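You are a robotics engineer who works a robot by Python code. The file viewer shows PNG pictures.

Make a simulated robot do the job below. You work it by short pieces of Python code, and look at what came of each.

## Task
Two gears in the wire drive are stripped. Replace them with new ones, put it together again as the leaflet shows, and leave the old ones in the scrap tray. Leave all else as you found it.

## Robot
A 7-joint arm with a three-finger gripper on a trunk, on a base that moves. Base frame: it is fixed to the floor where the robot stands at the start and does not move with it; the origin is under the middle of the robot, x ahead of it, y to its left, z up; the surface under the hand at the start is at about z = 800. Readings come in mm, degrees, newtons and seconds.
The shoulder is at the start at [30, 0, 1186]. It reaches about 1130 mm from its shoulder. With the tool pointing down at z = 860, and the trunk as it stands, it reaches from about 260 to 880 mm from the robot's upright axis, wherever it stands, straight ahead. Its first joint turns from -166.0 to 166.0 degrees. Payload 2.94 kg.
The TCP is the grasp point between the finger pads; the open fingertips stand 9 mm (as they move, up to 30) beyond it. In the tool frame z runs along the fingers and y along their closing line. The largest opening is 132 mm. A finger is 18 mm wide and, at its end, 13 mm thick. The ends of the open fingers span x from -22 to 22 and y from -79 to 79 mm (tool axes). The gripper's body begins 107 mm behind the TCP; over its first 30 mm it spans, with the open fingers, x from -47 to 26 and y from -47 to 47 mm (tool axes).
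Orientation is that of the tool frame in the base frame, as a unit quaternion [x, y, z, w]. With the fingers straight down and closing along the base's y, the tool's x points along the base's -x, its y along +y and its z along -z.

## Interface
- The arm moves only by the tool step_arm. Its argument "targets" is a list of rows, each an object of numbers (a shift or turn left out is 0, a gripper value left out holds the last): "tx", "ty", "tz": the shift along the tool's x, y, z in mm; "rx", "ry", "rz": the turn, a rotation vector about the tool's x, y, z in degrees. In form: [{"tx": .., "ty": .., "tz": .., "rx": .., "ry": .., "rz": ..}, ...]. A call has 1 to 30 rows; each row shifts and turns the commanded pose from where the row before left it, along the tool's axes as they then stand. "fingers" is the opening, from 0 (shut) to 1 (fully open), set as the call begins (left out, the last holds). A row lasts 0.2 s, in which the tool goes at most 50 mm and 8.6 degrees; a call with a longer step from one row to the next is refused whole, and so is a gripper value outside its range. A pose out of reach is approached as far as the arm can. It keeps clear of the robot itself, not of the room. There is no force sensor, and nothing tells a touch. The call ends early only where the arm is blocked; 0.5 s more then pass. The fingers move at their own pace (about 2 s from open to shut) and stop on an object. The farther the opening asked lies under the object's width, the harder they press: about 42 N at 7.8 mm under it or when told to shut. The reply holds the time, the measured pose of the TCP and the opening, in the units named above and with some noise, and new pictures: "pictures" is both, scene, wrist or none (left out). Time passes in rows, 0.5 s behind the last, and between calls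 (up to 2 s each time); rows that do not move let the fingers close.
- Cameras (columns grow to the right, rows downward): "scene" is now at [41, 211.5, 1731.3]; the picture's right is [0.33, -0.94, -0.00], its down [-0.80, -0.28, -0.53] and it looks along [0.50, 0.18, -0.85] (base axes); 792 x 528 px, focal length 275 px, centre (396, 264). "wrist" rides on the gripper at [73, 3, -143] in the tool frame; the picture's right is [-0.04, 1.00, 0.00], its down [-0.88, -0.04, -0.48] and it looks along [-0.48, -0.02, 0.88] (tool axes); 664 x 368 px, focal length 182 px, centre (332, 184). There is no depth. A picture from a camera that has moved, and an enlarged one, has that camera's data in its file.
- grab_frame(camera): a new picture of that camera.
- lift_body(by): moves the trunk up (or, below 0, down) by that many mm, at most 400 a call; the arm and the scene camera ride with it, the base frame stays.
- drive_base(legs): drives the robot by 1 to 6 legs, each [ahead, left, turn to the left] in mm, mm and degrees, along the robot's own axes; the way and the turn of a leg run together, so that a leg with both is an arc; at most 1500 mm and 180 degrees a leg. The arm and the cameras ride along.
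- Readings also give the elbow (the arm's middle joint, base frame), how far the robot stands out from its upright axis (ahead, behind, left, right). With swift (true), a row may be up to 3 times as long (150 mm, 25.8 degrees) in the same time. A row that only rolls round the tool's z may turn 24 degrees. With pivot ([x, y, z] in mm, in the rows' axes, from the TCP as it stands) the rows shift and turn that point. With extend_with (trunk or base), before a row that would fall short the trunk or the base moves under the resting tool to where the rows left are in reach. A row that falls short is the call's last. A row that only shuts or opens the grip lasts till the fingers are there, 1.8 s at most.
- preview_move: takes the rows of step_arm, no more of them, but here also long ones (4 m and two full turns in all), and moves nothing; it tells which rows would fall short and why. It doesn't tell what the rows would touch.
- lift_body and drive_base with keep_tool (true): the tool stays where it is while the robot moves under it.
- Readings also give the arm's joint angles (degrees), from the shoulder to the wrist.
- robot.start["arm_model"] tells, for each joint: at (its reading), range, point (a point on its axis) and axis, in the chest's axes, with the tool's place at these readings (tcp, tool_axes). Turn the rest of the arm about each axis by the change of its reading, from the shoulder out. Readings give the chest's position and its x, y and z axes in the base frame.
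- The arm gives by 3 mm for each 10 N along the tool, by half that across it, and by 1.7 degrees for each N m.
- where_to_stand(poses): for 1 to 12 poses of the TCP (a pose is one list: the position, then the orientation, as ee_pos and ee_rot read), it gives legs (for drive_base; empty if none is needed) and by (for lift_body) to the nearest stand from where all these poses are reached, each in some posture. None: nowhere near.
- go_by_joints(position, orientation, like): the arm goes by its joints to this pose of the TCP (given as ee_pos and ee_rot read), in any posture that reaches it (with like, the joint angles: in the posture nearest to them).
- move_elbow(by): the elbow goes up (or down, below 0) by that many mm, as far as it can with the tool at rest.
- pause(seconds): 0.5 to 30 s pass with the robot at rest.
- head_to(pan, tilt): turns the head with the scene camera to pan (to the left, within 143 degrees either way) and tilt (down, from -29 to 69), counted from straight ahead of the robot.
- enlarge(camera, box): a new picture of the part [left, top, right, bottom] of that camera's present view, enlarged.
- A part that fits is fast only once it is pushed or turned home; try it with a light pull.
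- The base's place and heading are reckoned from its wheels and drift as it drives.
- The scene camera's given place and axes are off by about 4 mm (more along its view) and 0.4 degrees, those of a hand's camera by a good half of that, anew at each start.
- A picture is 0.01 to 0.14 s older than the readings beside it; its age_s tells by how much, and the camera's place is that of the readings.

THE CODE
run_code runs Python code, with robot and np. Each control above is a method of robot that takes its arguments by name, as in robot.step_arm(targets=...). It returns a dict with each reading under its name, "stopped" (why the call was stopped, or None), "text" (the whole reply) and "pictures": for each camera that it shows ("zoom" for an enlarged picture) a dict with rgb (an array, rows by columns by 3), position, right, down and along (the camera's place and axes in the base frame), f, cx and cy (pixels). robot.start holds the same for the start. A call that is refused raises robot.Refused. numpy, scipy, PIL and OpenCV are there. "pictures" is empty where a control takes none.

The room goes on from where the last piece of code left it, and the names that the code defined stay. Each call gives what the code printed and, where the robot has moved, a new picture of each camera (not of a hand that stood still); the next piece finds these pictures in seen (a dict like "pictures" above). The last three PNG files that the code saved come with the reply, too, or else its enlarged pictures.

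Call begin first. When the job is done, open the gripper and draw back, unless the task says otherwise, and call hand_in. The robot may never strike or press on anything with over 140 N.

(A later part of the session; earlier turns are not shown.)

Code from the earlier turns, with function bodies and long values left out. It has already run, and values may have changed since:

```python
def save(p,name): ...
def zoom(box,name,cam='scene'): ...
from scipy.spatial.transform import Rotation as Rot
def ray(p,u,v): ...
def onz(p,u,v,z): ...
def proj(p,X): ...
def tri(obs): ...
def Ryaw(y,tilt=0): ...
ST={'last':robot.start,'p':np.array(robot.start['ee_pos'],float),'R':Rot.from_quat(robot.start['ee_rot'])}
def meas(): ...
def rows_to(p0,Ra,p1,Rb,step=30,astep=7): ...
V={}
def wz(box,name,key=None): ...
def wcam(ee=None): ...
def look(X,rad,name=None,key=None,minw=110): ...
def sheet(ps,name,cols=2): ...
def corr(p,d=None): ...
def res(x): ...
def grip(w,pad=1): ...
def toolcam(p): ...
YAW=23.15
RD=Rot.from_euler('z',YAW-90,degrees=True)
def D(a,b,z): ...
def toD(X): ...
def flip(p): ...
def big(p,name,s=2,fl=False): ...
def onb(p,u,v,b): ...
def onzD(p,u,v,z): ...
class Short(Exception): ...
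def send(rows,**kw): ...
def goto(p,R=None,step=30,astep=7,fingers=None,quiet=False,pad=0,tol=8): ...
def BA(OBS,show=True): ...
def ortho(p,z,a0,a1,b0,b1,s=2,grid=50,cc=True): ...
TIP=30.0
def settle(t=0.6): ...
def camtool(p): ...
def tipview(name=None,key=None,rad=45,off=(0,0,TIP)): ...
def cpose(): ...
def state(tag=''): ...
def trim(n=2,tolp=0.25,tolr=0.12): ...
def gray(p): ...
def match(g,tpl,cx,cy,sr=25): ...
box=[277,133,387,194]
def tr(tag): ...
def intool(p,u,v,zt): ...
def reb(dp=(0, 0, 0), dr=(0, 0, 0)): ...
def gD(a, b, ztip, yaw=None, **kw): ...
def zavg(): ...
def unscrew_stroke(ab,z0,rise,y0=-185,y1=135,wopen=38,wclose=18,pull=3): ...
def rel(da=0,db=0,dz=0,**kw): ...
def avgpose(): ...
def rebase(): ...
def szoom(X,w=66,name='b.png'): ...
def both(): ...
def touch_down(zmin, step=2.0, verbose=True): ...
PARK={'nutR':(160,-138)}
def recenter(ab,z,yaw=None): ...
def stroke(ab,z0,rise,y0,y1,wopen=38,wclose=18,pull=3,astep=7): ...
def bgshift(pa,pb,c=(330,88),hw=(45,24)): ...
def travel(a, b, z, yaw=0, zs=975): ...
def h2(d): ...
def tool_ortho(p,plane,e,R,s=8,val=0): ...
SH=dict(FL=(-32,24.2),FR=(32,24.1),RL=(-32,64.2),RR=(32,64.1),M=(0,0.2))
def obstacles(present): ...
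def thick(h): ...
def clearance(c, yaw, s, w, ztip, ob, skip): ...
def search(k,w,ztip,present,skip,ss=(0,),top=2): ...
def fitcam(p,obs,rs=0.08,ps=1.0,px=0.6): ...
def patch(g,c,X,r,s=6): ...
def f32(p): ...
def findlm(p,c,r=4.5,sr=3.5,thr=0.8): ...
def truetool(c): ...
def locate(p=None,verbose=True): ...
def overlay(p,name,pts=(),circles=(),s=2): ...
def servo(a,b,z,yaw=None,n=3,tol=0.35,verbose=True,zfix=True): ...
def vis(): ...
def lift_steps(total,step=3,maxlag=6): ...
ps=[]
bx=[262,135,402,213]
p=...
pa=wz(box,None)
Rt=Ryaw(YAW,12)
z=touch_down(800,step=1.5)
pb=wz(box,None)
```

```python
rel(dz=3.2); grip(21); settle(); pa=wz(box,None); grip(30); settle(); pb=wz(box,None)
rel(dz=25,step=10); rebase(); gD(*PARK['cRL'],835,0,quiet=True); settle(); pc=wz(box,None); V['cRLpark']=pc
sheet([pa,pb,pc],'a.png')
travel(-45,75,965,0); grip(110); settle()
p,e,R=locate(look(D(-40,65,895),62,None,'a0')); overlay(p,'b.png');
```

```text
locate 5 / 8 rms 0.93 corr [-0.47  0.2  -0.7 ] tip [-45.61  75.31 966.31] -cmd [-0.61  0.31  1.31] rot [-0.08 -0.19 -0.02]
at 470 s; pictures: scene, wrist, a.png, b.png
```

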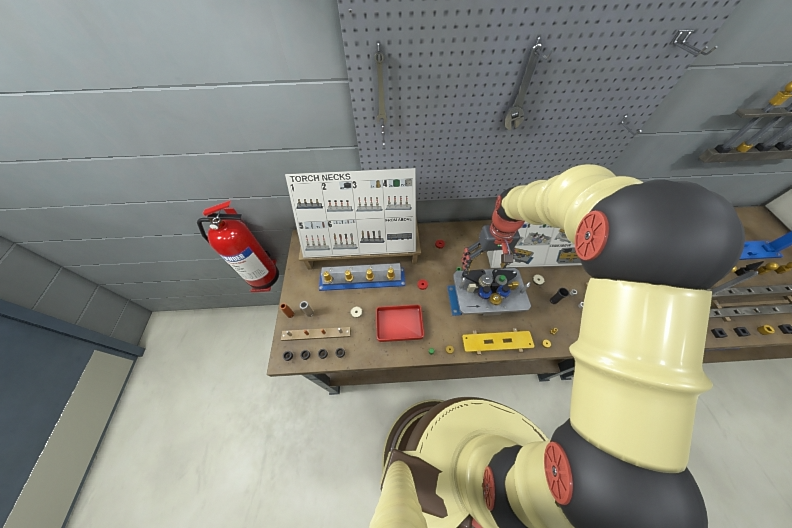

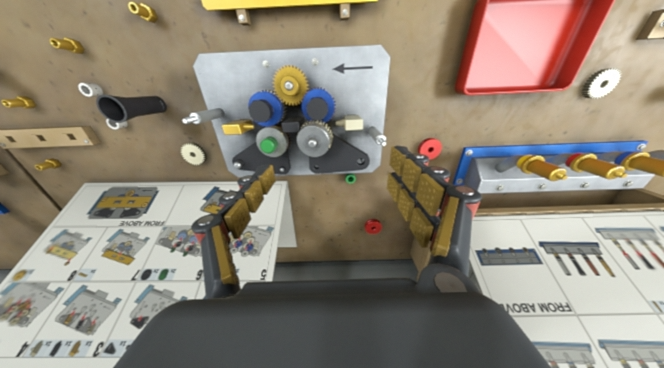

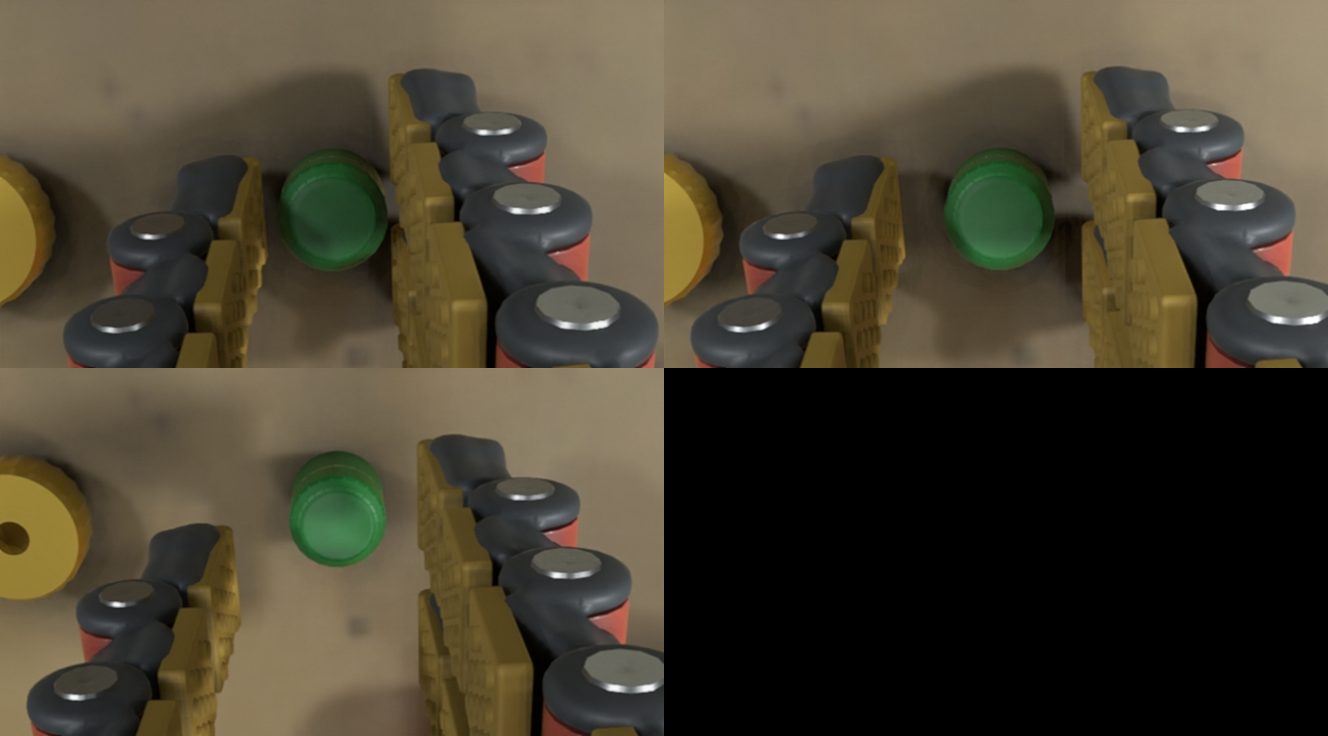

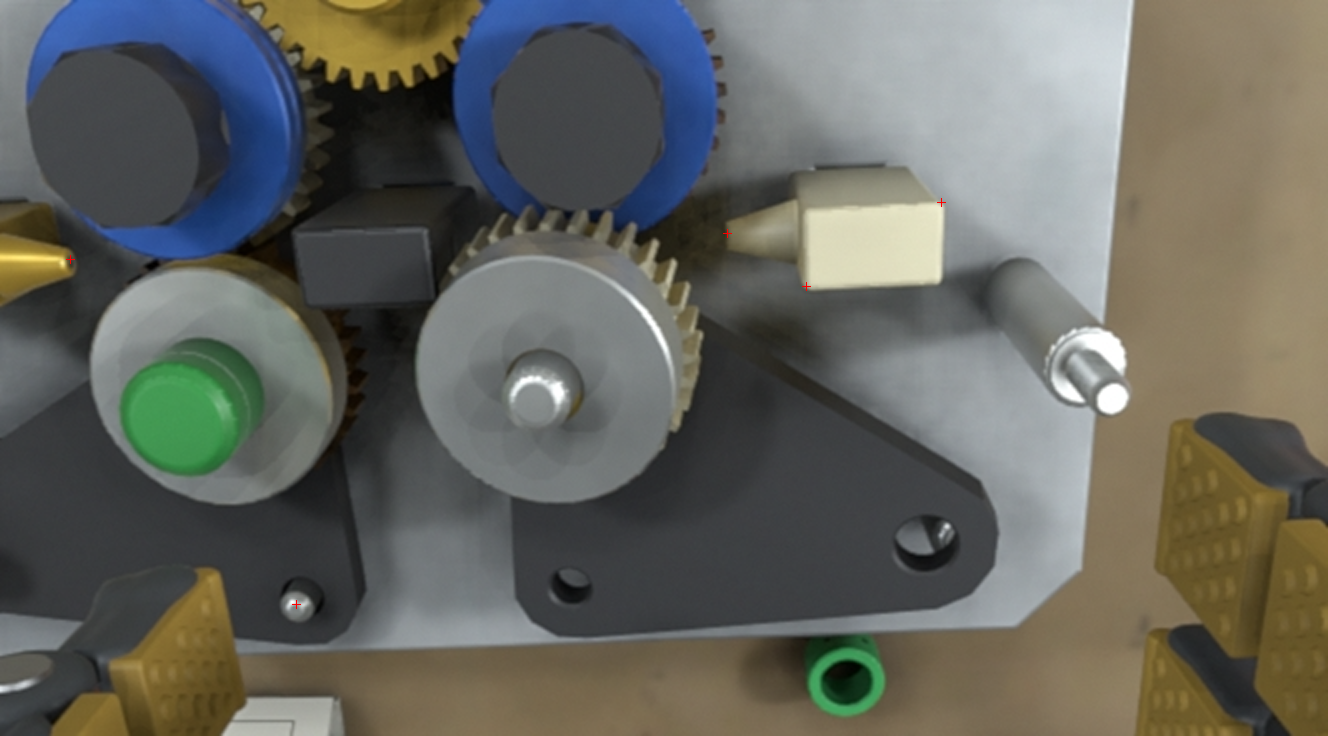

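```python
grip(132)
ps=[]
for k,(a,b,z,yaw) in enumerate([(-60,75,955,-90),(-40,85,955,-170),(-40,75,955,90),(-45,30,955,0)]):
    gD(a,b,z,yaw,astep=8,quiet=True); settle()
    pw,e,R=locate()
    p=look(D(-50,80,905),55,None,f'a{k+1}'); p['fit']=dict(pw['fit'],f=p['f'],cx=p['cx'],cy=p['cy']); ps.append(p)
sheet(ps,'a.png')
V['a0']['fit']=fitcam(V['a0'],V['a0']['lm'])[0]
```

```text
locate 8 / 11 rms 0.85 corr [-0.62  0.62  0.51] tip [-60.27  74.88 957.86] -cmd [-0.27 -0.12  2.86] rot [-0.01 -0.19 -0.05]
locate 9 / 10 rms 1.11 corr [-1.01 -0.38  0.32] tip [-40.72  85.75 957.18] -cmd [-0.72  0.75  2.18] rot [-0.35 -0.06 -0.16]
locate 6 / 10 rms 0.77 corr [-0.17 -0.39  0.04] tip [-39.9   75.63 957.03] -cmd [0.1  0.63 2.03] rot [-0.12  0.    0.08]
locate 14 / 15 rms 0.97 corr [-1.13  0.24 -0.78] tip [-46.04  29.74 956.37] -cmd [-1.04 -0.26  1.37] rot [-0.12  0.06  0.07]
at 489 s; pictures: scene, wrist, a.png
```

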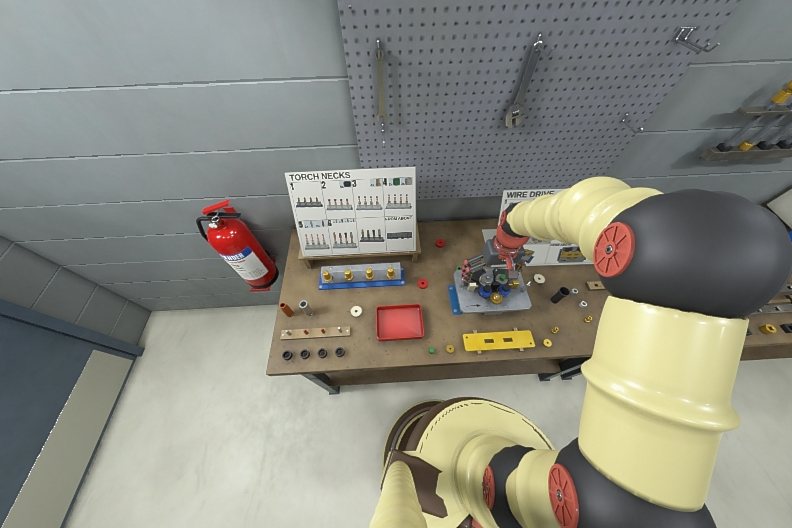

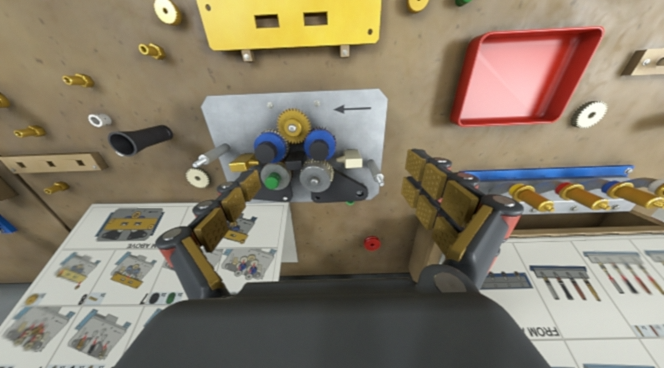

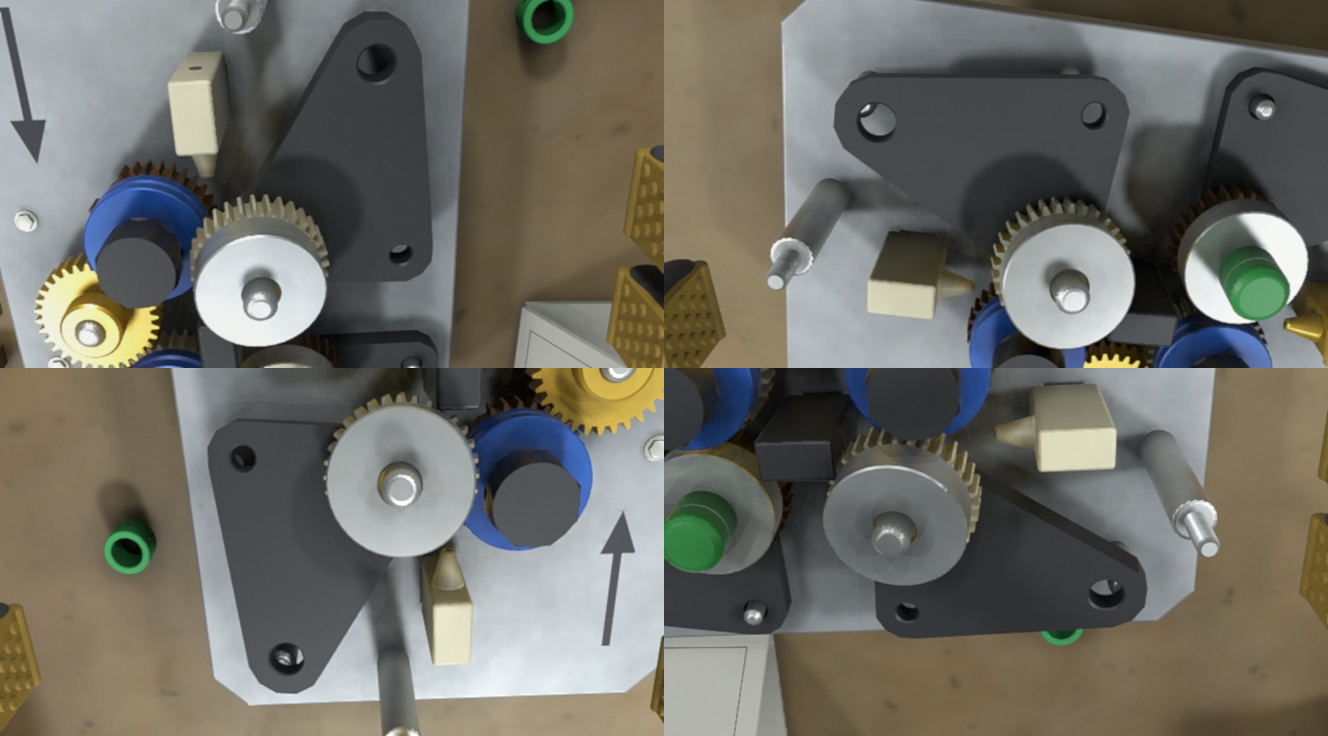

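```python
U=dict(shaft={'a0':(532/2,403/2),'a1':(260,305),'a2':(1074-664,301),'a3':(402,489-368),'a4':(888-664,542-368)},
 roll={'a0':(546/2,378/2),'a1':(261,291),'a2':(1068-664,285),'a3':(401,481-368),'a4':(897-664,528-368)},
 big={'a0':(926/2,544/2),'a1':(375,62),'a2':(876-664,121),'a3':(286,658-368),'a4':(1106-664,592-368)},
 small={'a0':(570/2,587/2),'a1':(401,254),'a2':(1093-664,115),'a3':(243,458-368),'a4':(906-664,612-368)})
UX={}
for n,o in U.items():
    X,r=tri([(V[k]['fit'],*uv) for k,uv in o.items()]); UX[n]=toD(X); print(n,UX[n],r)
# seated arms: hole rims and outline corners
for n,o in dict(cornerRi={'o0':(540/2,712/2),'o6':(524/2,707/2)},cornerLo={'o1':(1298/2,667/2),'o6':(1318/2,563/2)},cornerRo={'o1':(53/2,718/2),'o6':(35/2,607/2)}).items():
    X,r=tri([(V[k]['fit'],*uv) for k,uv in o.items()]); print(n,toD(X),r)
im=[ortho(V['o6']|V['o6']['fit'],z,-110,110,40,125,6,10,cc=False) for z in (882,)]
im.append(ortho(V['o0']|V['o0']['fit'],882,-110,110,40,125,6,10,cc=False))
sheet(im,'a.png',1)
```

```text
shaft [-23.7  60.6 933.1] [1.9, 2.6, 2.5, 0.6, 1.0]
roll [-24.6  60.5 924.2] [1.9, 1.0, 0.9, 1.8, 2.5]
big [-85.1  96.2 904.5] [1.4, 0.9, 0.2, 1.1, 1.8]
small [-22.5 104.5 898.4] [0.9, 1.0, 0.2, 0.7, 1.3]
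cornerRi [ 26.4 121.9 881. ] [0.2, 0.3]
cornerLo [-103.4   95.4  883.7] [0.5, 0.5]
cornerRo [104.1  95.  883.3] [0.2, 0.3]
at 489 s; pictures: a.png
```

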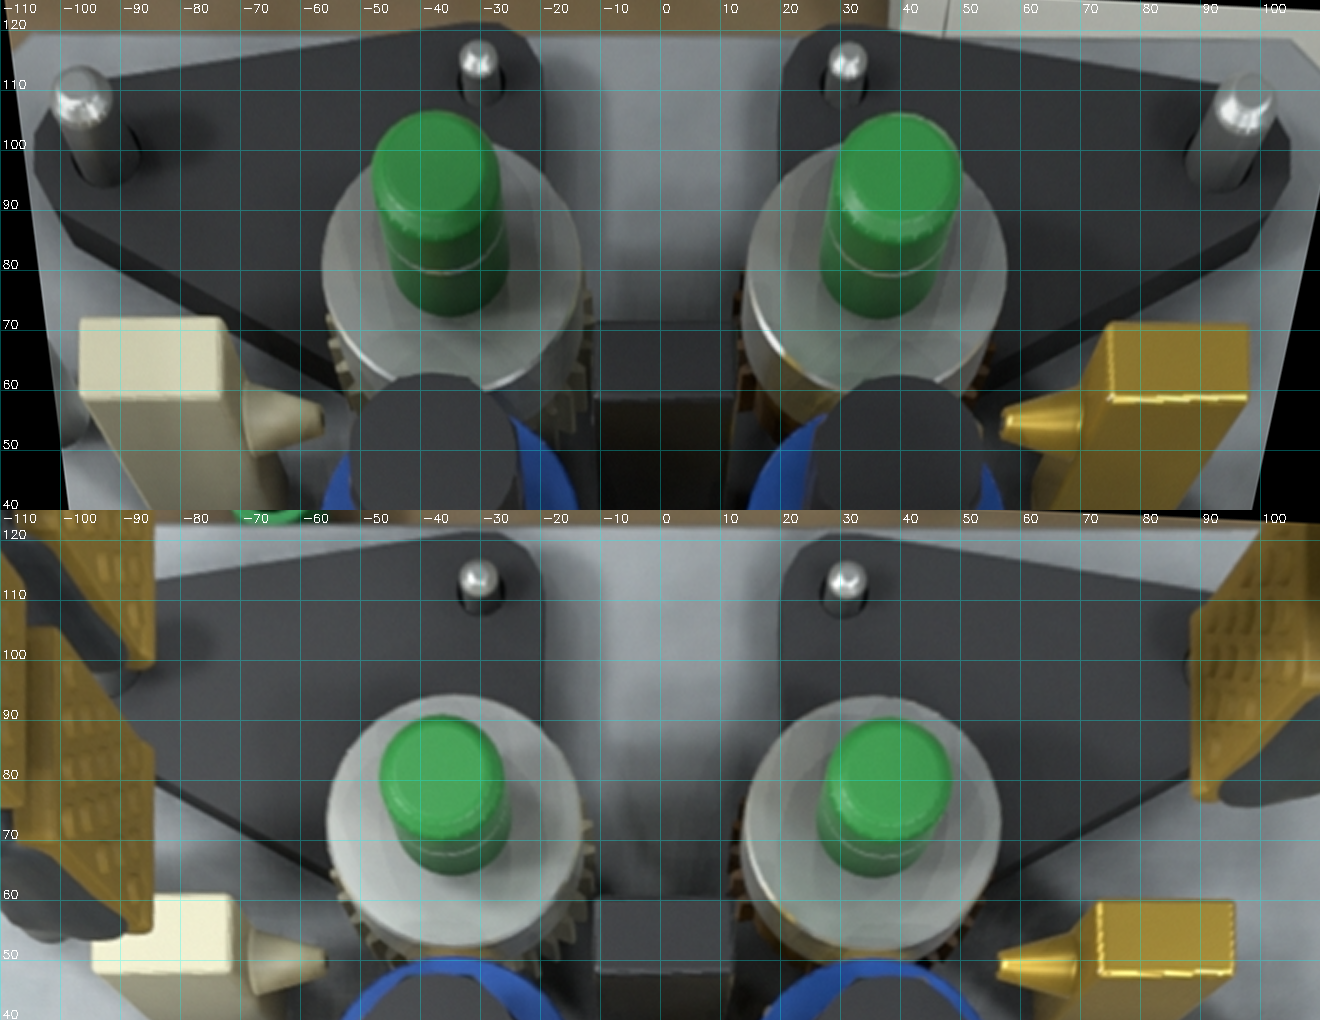

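```python
NOM=dict(shaft=(-32,64.2,914),roll=(-32,64.2,905),big=(-92.2,98.6,883),small=(-30,110.6,883))
def rigid(A,B):
    A=np.array(A,float);B=np.array(B,float); R,_=Rot.align_vectors(B-B.mean(0),A-A.mean(0)); t=B.mean(0)-R.apply(A.mean(0)); return R,t,np.linalg.norm(R.apply(A)+t-B,axis=1)
Ru,tu,r=rigid([NOM[k] for k in NOM],[UX[k] for k in NOM]); print(np.degrees(Ru.as_rotvec()),r)
gD(-24,-30,950,0,quiet=True); settle()
p=look(D(-24,60,928),15,None); big(p,'a.png')
gD(-100,-60,990,0,quiet=True)
q=szoom(D(-24,60,928),20,'b.png')
c=robot.grab_frame(camera='scene')['pictures']['scene']
q=robot.enlarge(camera='scene',box=[520,215,565,245])['pictures']['zoom']; save(q,'c.png')
```

```text
[-4.5  5.  -2.9] [0.4 0.3 0.3 0.2]
at 493 s; pictures: scene, wrist, a.png, b.png, c.png
```

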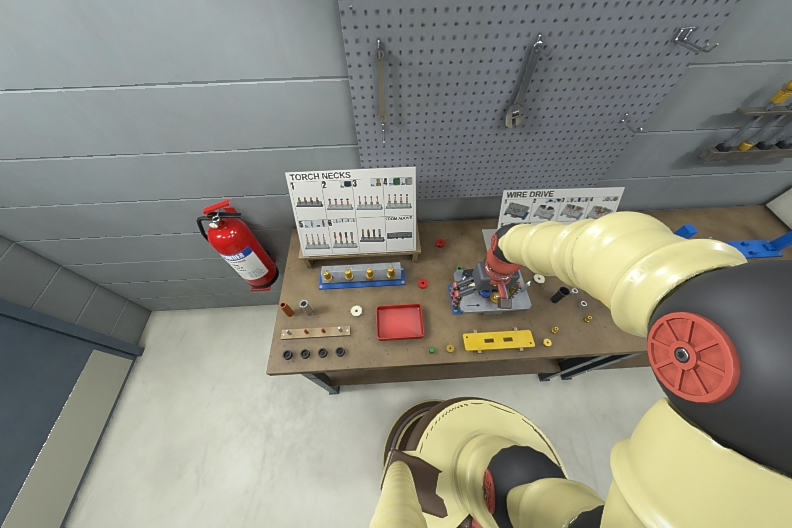

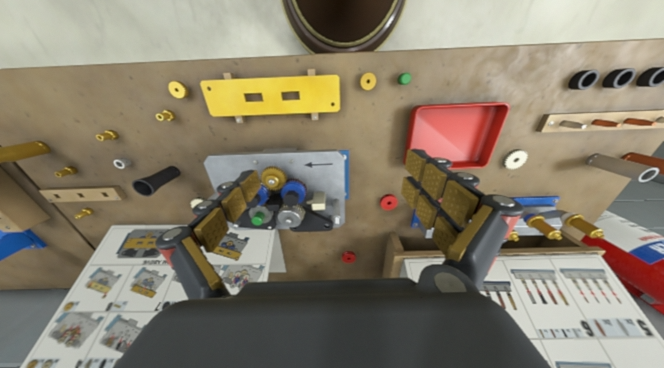

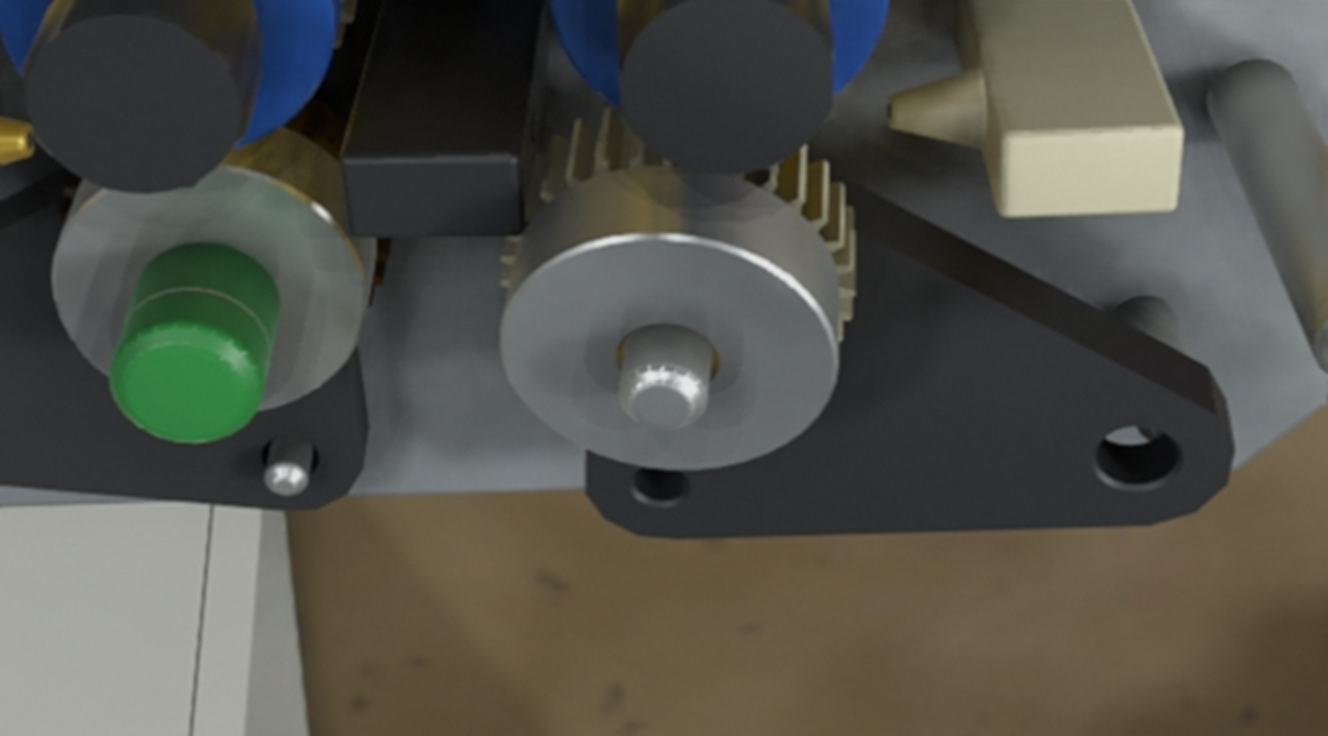

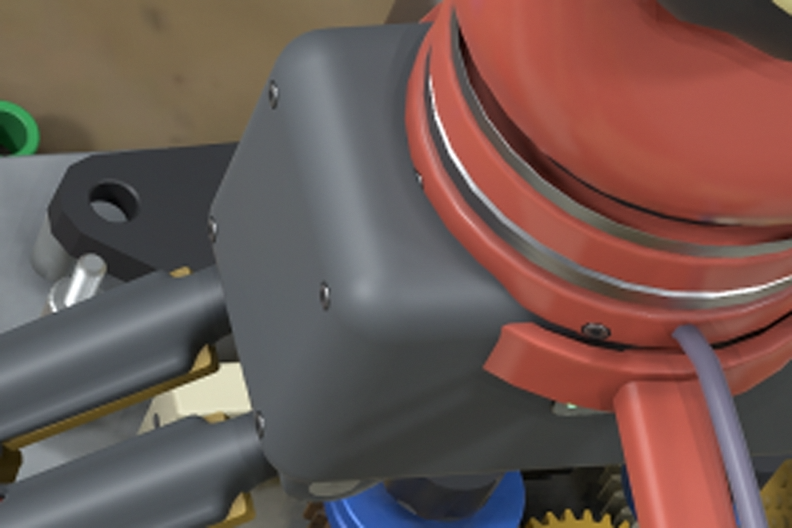

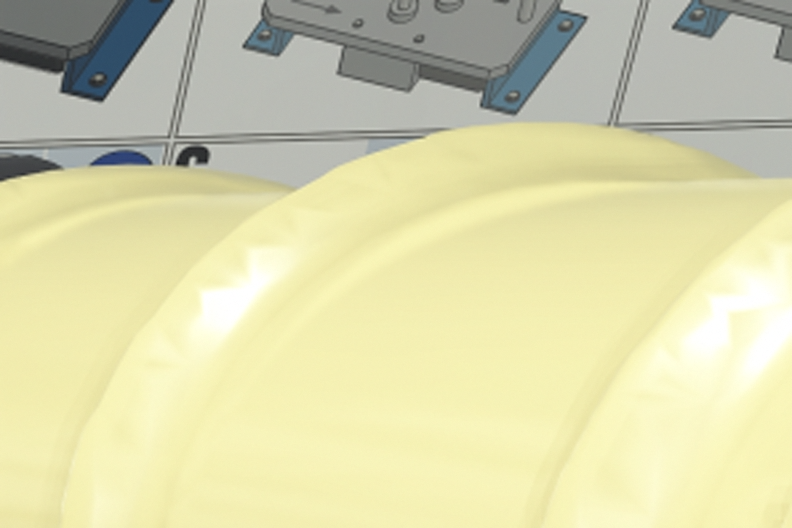

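```python
def tipz(w): return 30-(54.5-np.sqrt(54.5**2-((w-46)/2)**2))
Rg=RD*Ru*RD.inv()*Ryaw(YAW)
Xg=D(*(Ru.apply([-61.8,99,875.8])+tu)); print(toD(Xg),tipz(85),tipz(95))
Tg=Xg-Rg.apply([0,0,tipz(85)])
def servoT(Tp,TR,n=2,tol=0.4):
    for i in range(n+1):
        p,e,R=locate(verbose=False); err=(e+R.apply([0,0,TIP]))-(Tp+TR.apply([0,0,TIP])); rv=(R*TR.inv()).as_rotvec()
        with np.printoptions(precision=2): print('servo',len(p['lm']),'err',RD.inv().apply(err),'rot',np.degrees(RD.inv().apply(rv)))
        assert len(p['lm'])>=4 and np.linalg.norm(err)<8
        if (np.linalg.norm(err)<tol*1.3 and np.degrees(np.linalg.norm(rv))<0.6) or i==n: break
        g=0.6 if np.degrees(np.linalg.norm(rv))>0.4 else 0
        ST['R']=Rot.from_rotvec(rv*g)*TR; ST['p']=Tp+TR.apply([0,0,TIP])+err*0.9-ST['R'].apply([0,0,TIP])
        goto(Tp,TR,quiet=True,pad=1); settle(0.5)
    return p
grip(95); rebase()
goto(Tg-Rg.apply([0,0,70]),Rg,quiet=True); rebase(); goto(Tg-Rg.apply([0,0,22]),Rg,quiet=True,step=8); settle()
p=servoT(Tg-Rg.apply([0,0,22]),Rg)
pts=[Xg+Rg.apply([x,y,-7.2]) for x,y in[(0,42.5),(4,42.5),(-4,42.5),(22,42.5),(-22,42.5),(9,-42.5),(-9,-42.5)]]
p2=look(Xg+[0,0,10],45,None); p2['fit']=dict(p['fit'],f=p2['f'],cx=p2['cx'],cy=p2['cy']); overlay(p2,'a.png',pts); q=szoom(Xg+[0,0,15],40)
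```

```text
[-55.3  94.3 894.9] 26.392042599997893 24.18264577855234
servo 6 err [-1.54  1.85  1.09] rot [-0.08 -0.19  0.03]
servo 7 err [-0.05 -0.08 -0.02] rot [-0.12 -0.14  0.03]
at 499 s; pictures: scene, wrist, a.png, b.png
```

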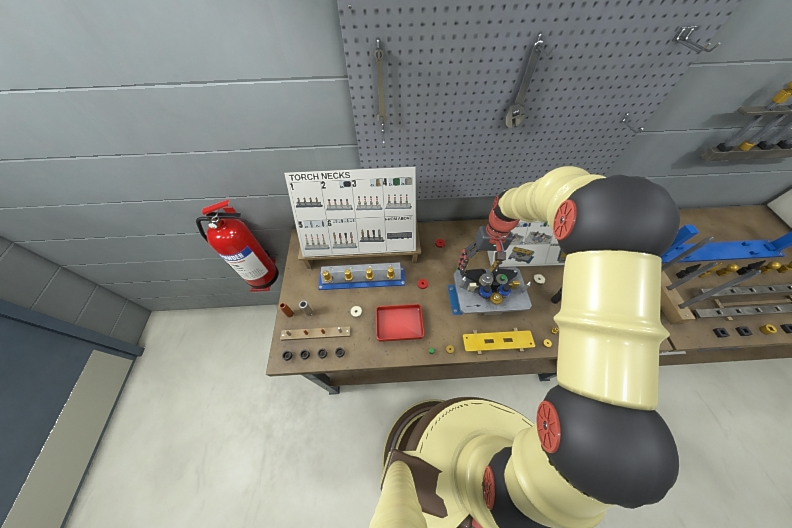

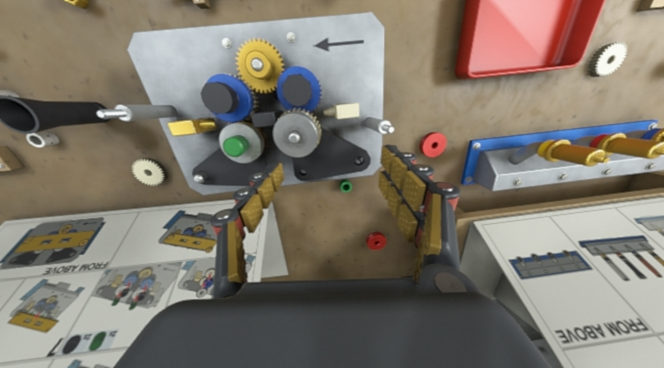

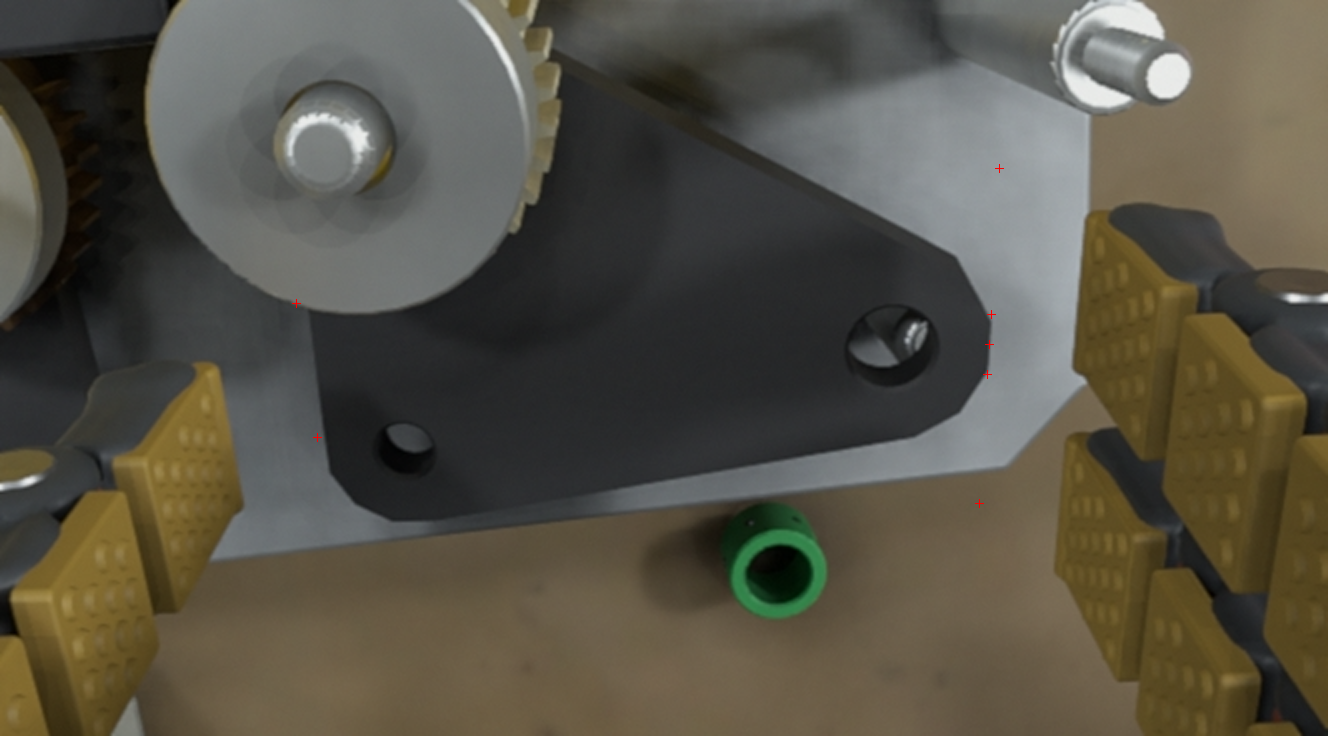

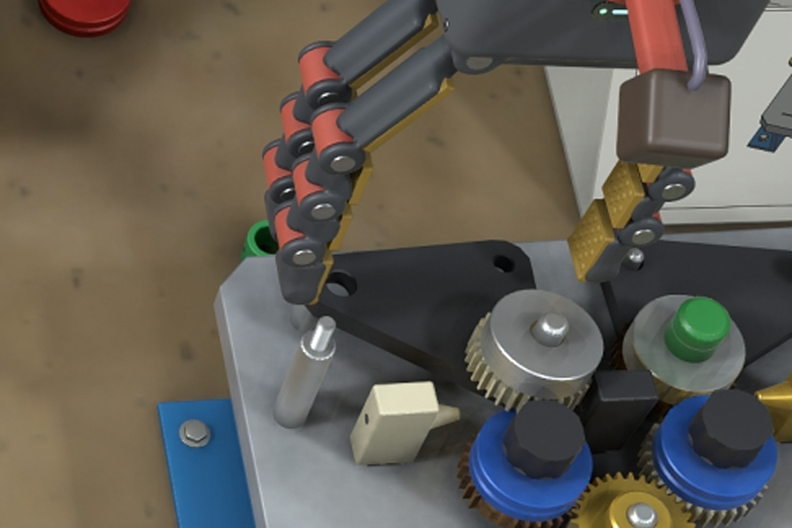

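```python
Tg=Tg+Rg.apply([0,0.6,0])
goto(Tg,Rg,quiet=True,step=6); settle(); p=servoT(Tg,Rg,n=1)
bw=[232,95,432,206]
pa=wz(bw,None)
print(grip(86)); print(grip(75)); settle(); pb=wz(bw,None)
goto(Tg-Rg.apply([0,0,4]),Rg,quiet=True,step=2); settle(); pc=wz(bw,None)
goto(Tg-Rg.apply([0,0,12]),Rg,quiet=True,step=3); settle(); pd=wz(bw,None); locate()
sheet([pa,pb,pc,pd],'a.png'); q=szoom(Xg+[0,0,15],40)
```

```text
servo 5 err [-0.06  0.29  0.11] rot [-0.04 -0.15  0.03]
86.1
84.0
locate 8 / 12 rms 0.69 corr [ 0.17  0.51 -0.46] tip [-54.5   94.23 902.79] -cmd [ 0.64 -0.71 -0.45] rot [-0.19 -0.12  0.05]
at 506 s; pictures: scene, wrist, a.png, b.png
```

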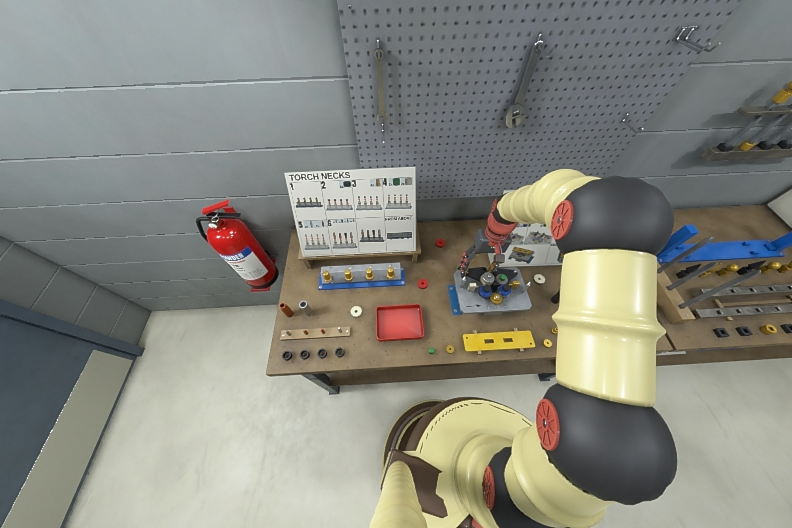

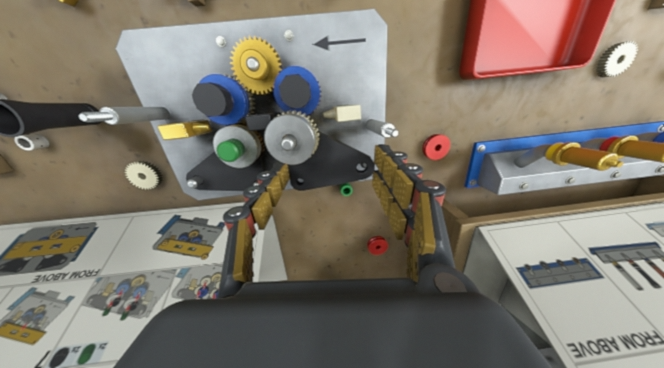

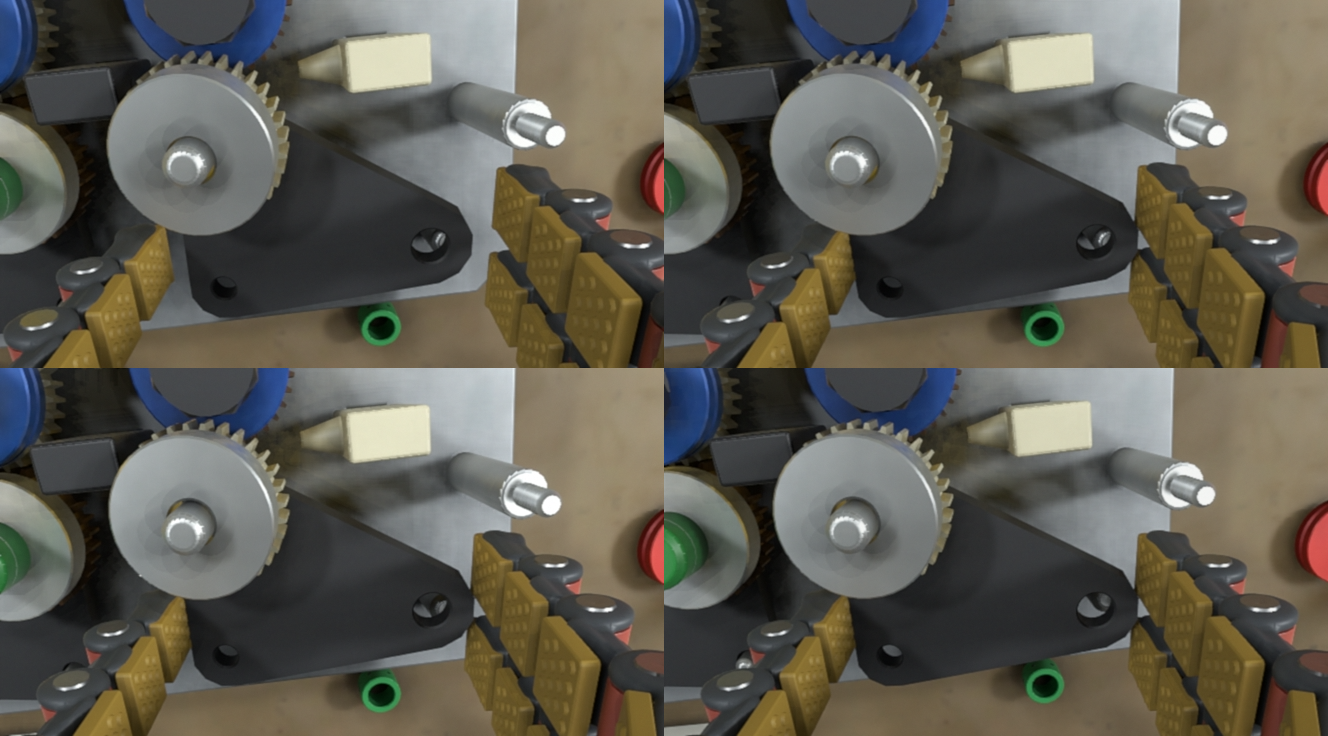

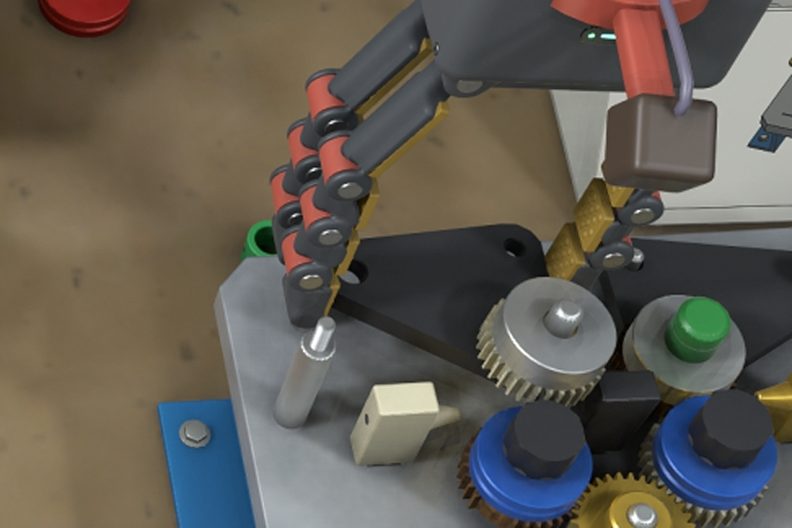

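```python
rel(dz=20,step=5); rel(dz=45,step=10); rebase()
gD(-55,95,968,0,quiet=True,step=10,astep=3); settle(); pa=wz(bw,None); V['unitheld']=pa
PARK['unit']=(-213,-30)
gD(*PARK['unit'],968,90,quiet=True,step=15,astep=5); rebase()
gD(*PARK['unit'],850,90,quiet=True,step=15); rebase(); settle(); pb=wz([182,40,482,206+20],None); q=szoom(D(-200,-30,830),60)
sheet([pa,pb],'a.png')
```

```text
at 517 s; pictures: scene, wrist, b.png, a.png
```

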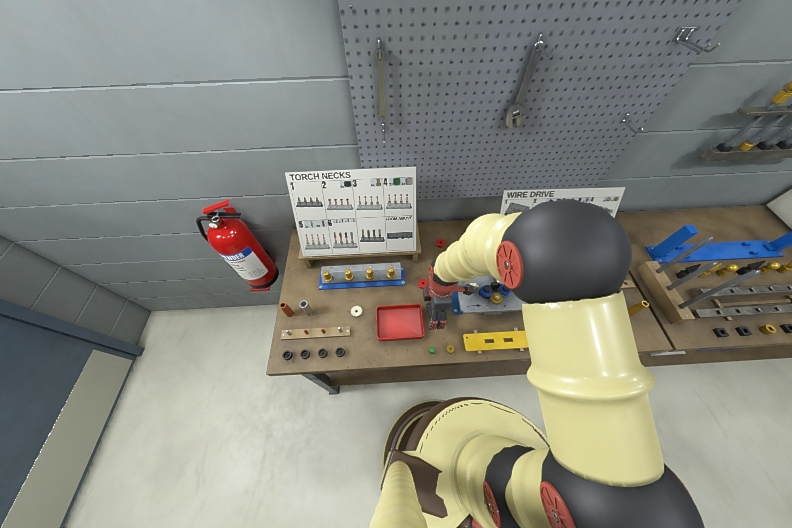

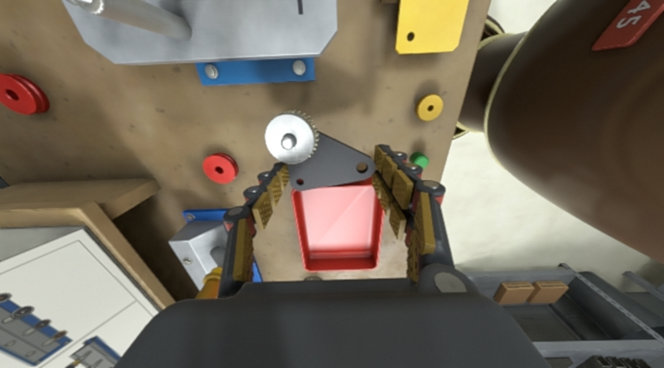

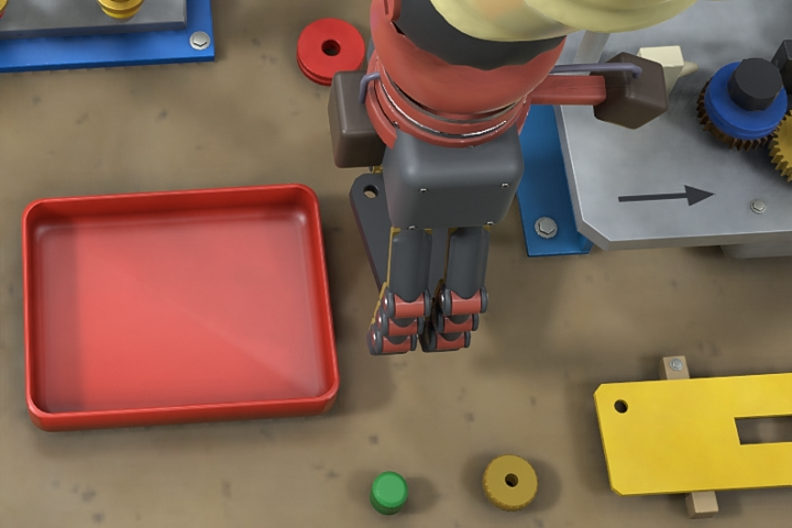

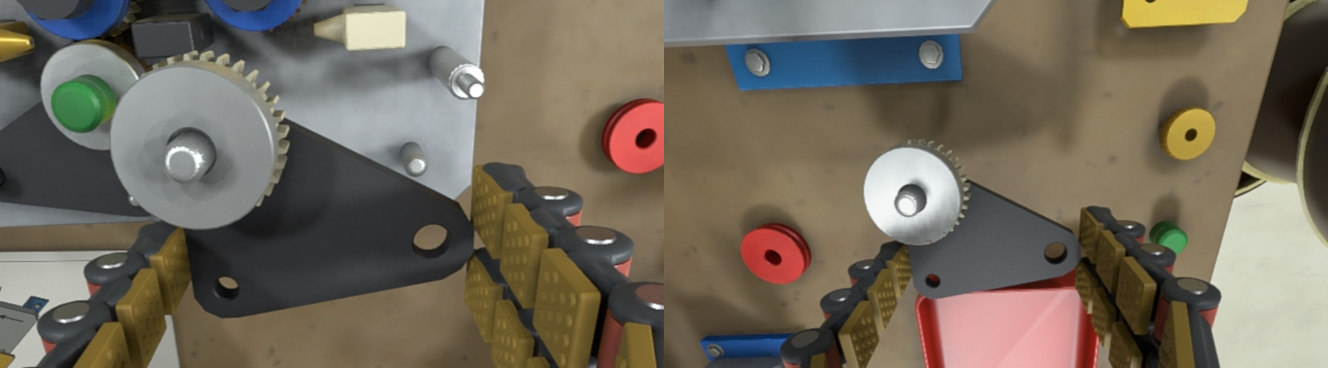

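```python
gD(*PARK['unit'],806,90,quiet=True,step=8); settle(); state()
z=touch_down(792); print(z); assert z is not None
rel(dz=2.5); pa=wz(bw,None); grip(95); settle(); pb=wz(bw,None); state(); V['unitpark0']=pb
rel(dz=45,step=10); settle(); pc=wz(bw,None); V['unitpark1']=pc
sheet([pa,pb,pc],'a.png')
G=['gFL','gFR','gRR','gM'];RO=['rFL','rFR','rRR'];CA=['cFL','cFR','cRR']
search('FL',32,909,G+RO+CA,['cFL','shaftFL','shaftRL'],top=3)
for s_ in [(0,-3,3)]:
    search('FL',46,897,G+RO+CA[1:],['rFL','shaftFL','shaftRL','collarRL'],ss=s_,top=2)
    search('FL',48,886,G+RO[1:]+CA[1:],['gFL','shaftFL','shaftRL','collarRL'],ss=s_,top=2)
ob=obstacles(G+RO+CA)
print([(y,round(float(clearance(SH['FL'],y,0,30,909,ob,['cFL','shaftFL','shaftRL'])[0]),1)) for y in range(-180,180,15)])
```

```text
tip [-213.58  -30.5   804.36] -cmd [-0.58 -0.5  -1.64] roterr [ 0.37 -0.21 -0.07] | read-cmd [-1.25 -1.87 -1.6 ] w 84.0
cmd 804.0 cam 803.2 read 802.7  d 1.56 2.23
cmd 802.0 cam 801.7 read 802.5  d 2.42 0.82
cmd 800.0 cam 800.2 read 799.0  d 1.51 3.61
cmd 798.0 cam 798.9 read 798.3  d 2.73 1.88
cmd 796.0 cam 798.8 read 798.2  d 0.16 0.14
798.4967174897649
 tip [-212.75  -32.08  797.24] -cmd [ 0.25 -2.08 -1.26] roterr [ 0.16 -0.3   0.14] | read-cmd [ 0.16 -2.05 -0.8 ] w 95.1
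FL cFL w 32 z 909 s 0 [(np.float64(15.7), 'lguide', 104), (np.float64(6.6), 'lguide', -22), (np.float64(5.4), 'cguide', 144)]
FL rFL w 46 z 897 s 0 [(np.float64(5.1), 'cguide', 76), (np.float64(-0.8), 'nozzle', -88)]
FL rFL w 46 z 897 s -3 [(np.float64(2.1), 'cguide', 76), (np.float64(0.6), 'nozzle', -92)]
FL rFL w 46 z 897 s 3 [(np.float64(8.1), 'cguide', 76), (np.float64(-1.6), 'cguide', -86)]
FL gFL w 48 z 886 s 0 [(np.float64(-0.0), 'cguide', -88), (np.float64(-0.2), 'gM', 68)]
FL gFL w 48 z 886 s -3 [(np.float64(1.2), 'cguide', -92), (np.float64(-2.3), 'gM', 68)]
FL gFL w 48 z 886 s 3 [(np.float64(2.6), 'cguide', 66), (np.float64(-2.2), 'cguide', -90)]
[(-180, -6.0), (-165, -3.1), (-150, -0.6), (-135, -2.3), (-120, -4.5), (-105, -7.3), (-90, -0.9), (-75, 3.0), (-60, 0.6), (-45, 5.0), (-30, 7.1), (-15, 6.8), (0, 4.2), (15, -2.2), (30, -1.8), (45, -2.3), (60, -0.5), (75, 5.2), (90, 12.1), (105, 15.5), (120, 9.8), (135, 5.6), (150, 2.2), (165, -3.2)]
at 525 s; pictures: scene, wrist, a.png
```

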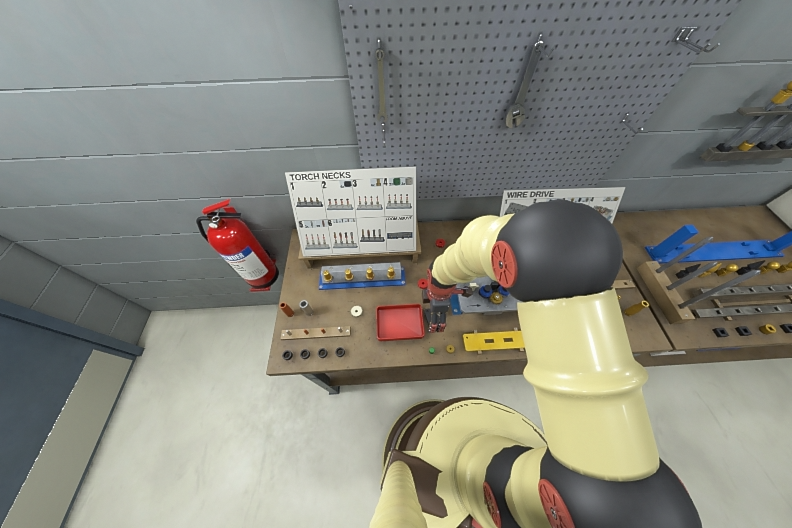

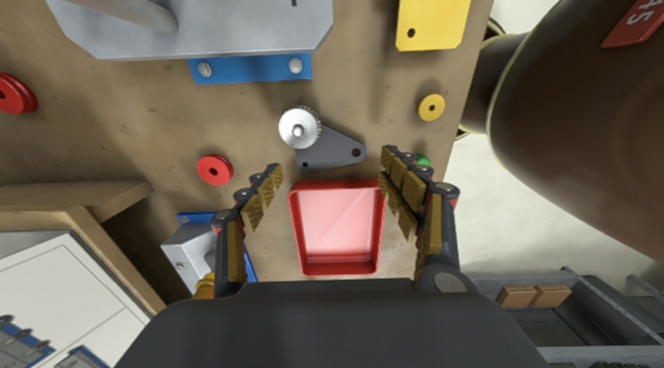

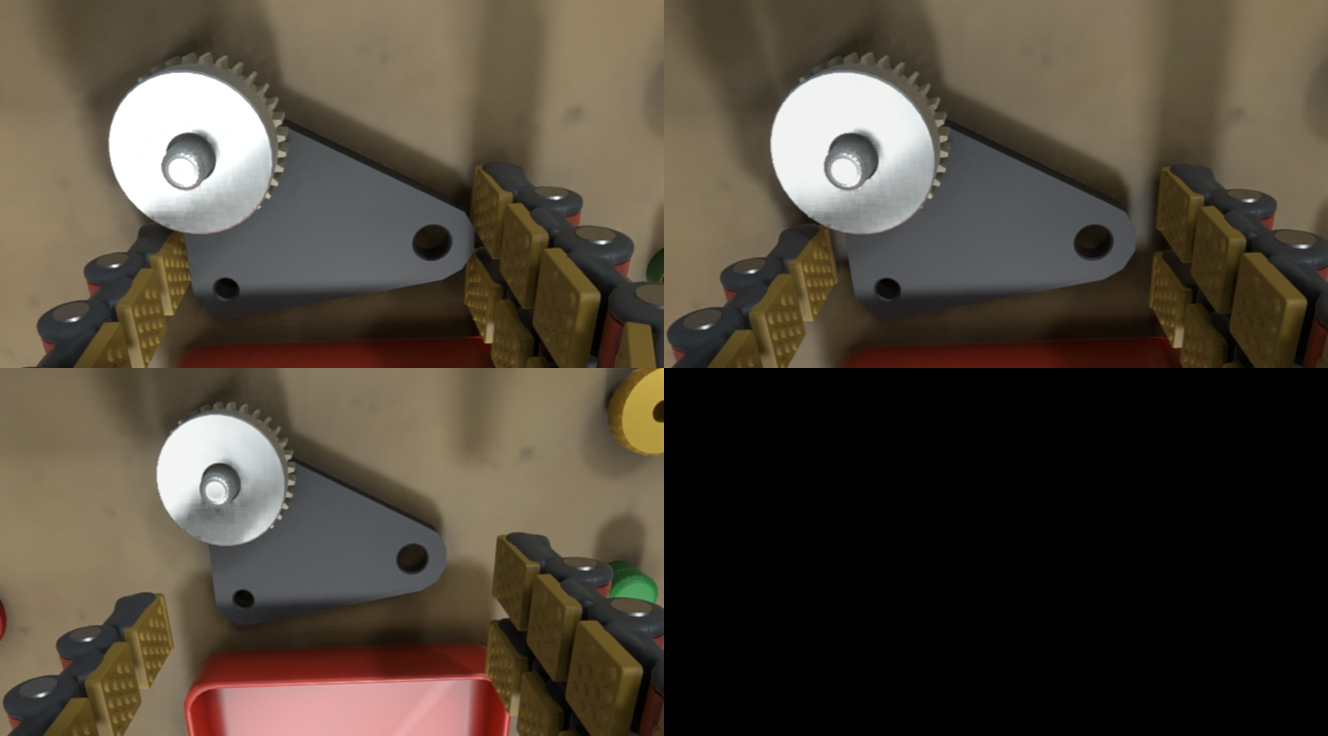

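```python
travel(*SH['FL'],965,100); grip(36)
gD(*SH['FL'],932,100,quiet=True,step=10); settle(); p,_=servo(*SH['FL'],932); overlay(p,'b.png',circles=[(-32,24.2,923.6,12)])
gD(*SH['FL'],909.5,quiet=True,step=6); settle(); servo(*SH['FL'],909.5,n=1); pa=wz(box,None)
print(grip(19)); settle(); t0,_=vis(); pb=wz(box,None); print(t0)
rel(dz=3); settle(); t1,_=vis(); pc=wz(box,None); print(t1)
sheet([pa,pb,pc],'a.png')
```

```text
servo 6 err [-1.24  0.98  0.2 ] rot [ 0.09 -0.04 -0.02]
servo 6 err [-0.91  0.4   0.69] rot [-0.04 -0.02 -0.08]
servo 6 err [ 0.52 -0.44 -0.08] rot [ 0.11 -0.04 -0.09]
servo 6 err [-0.05 -0.06 -0.69] rot [-0.02 -0.1  -0.  ]
servo 5 err [-0.94  0.69 -0.6 ] rot [-0.02 -0.11  0.03]
servo 5 err [-0.    0.21  0.08] rot [ 0.07 -0.14 -0.07]
23.6
[-31.6  25.2 910.3]
[-31.6  25.2 910.3]
at 543 s; pictures: scene, wrist, b.png, a.png
```

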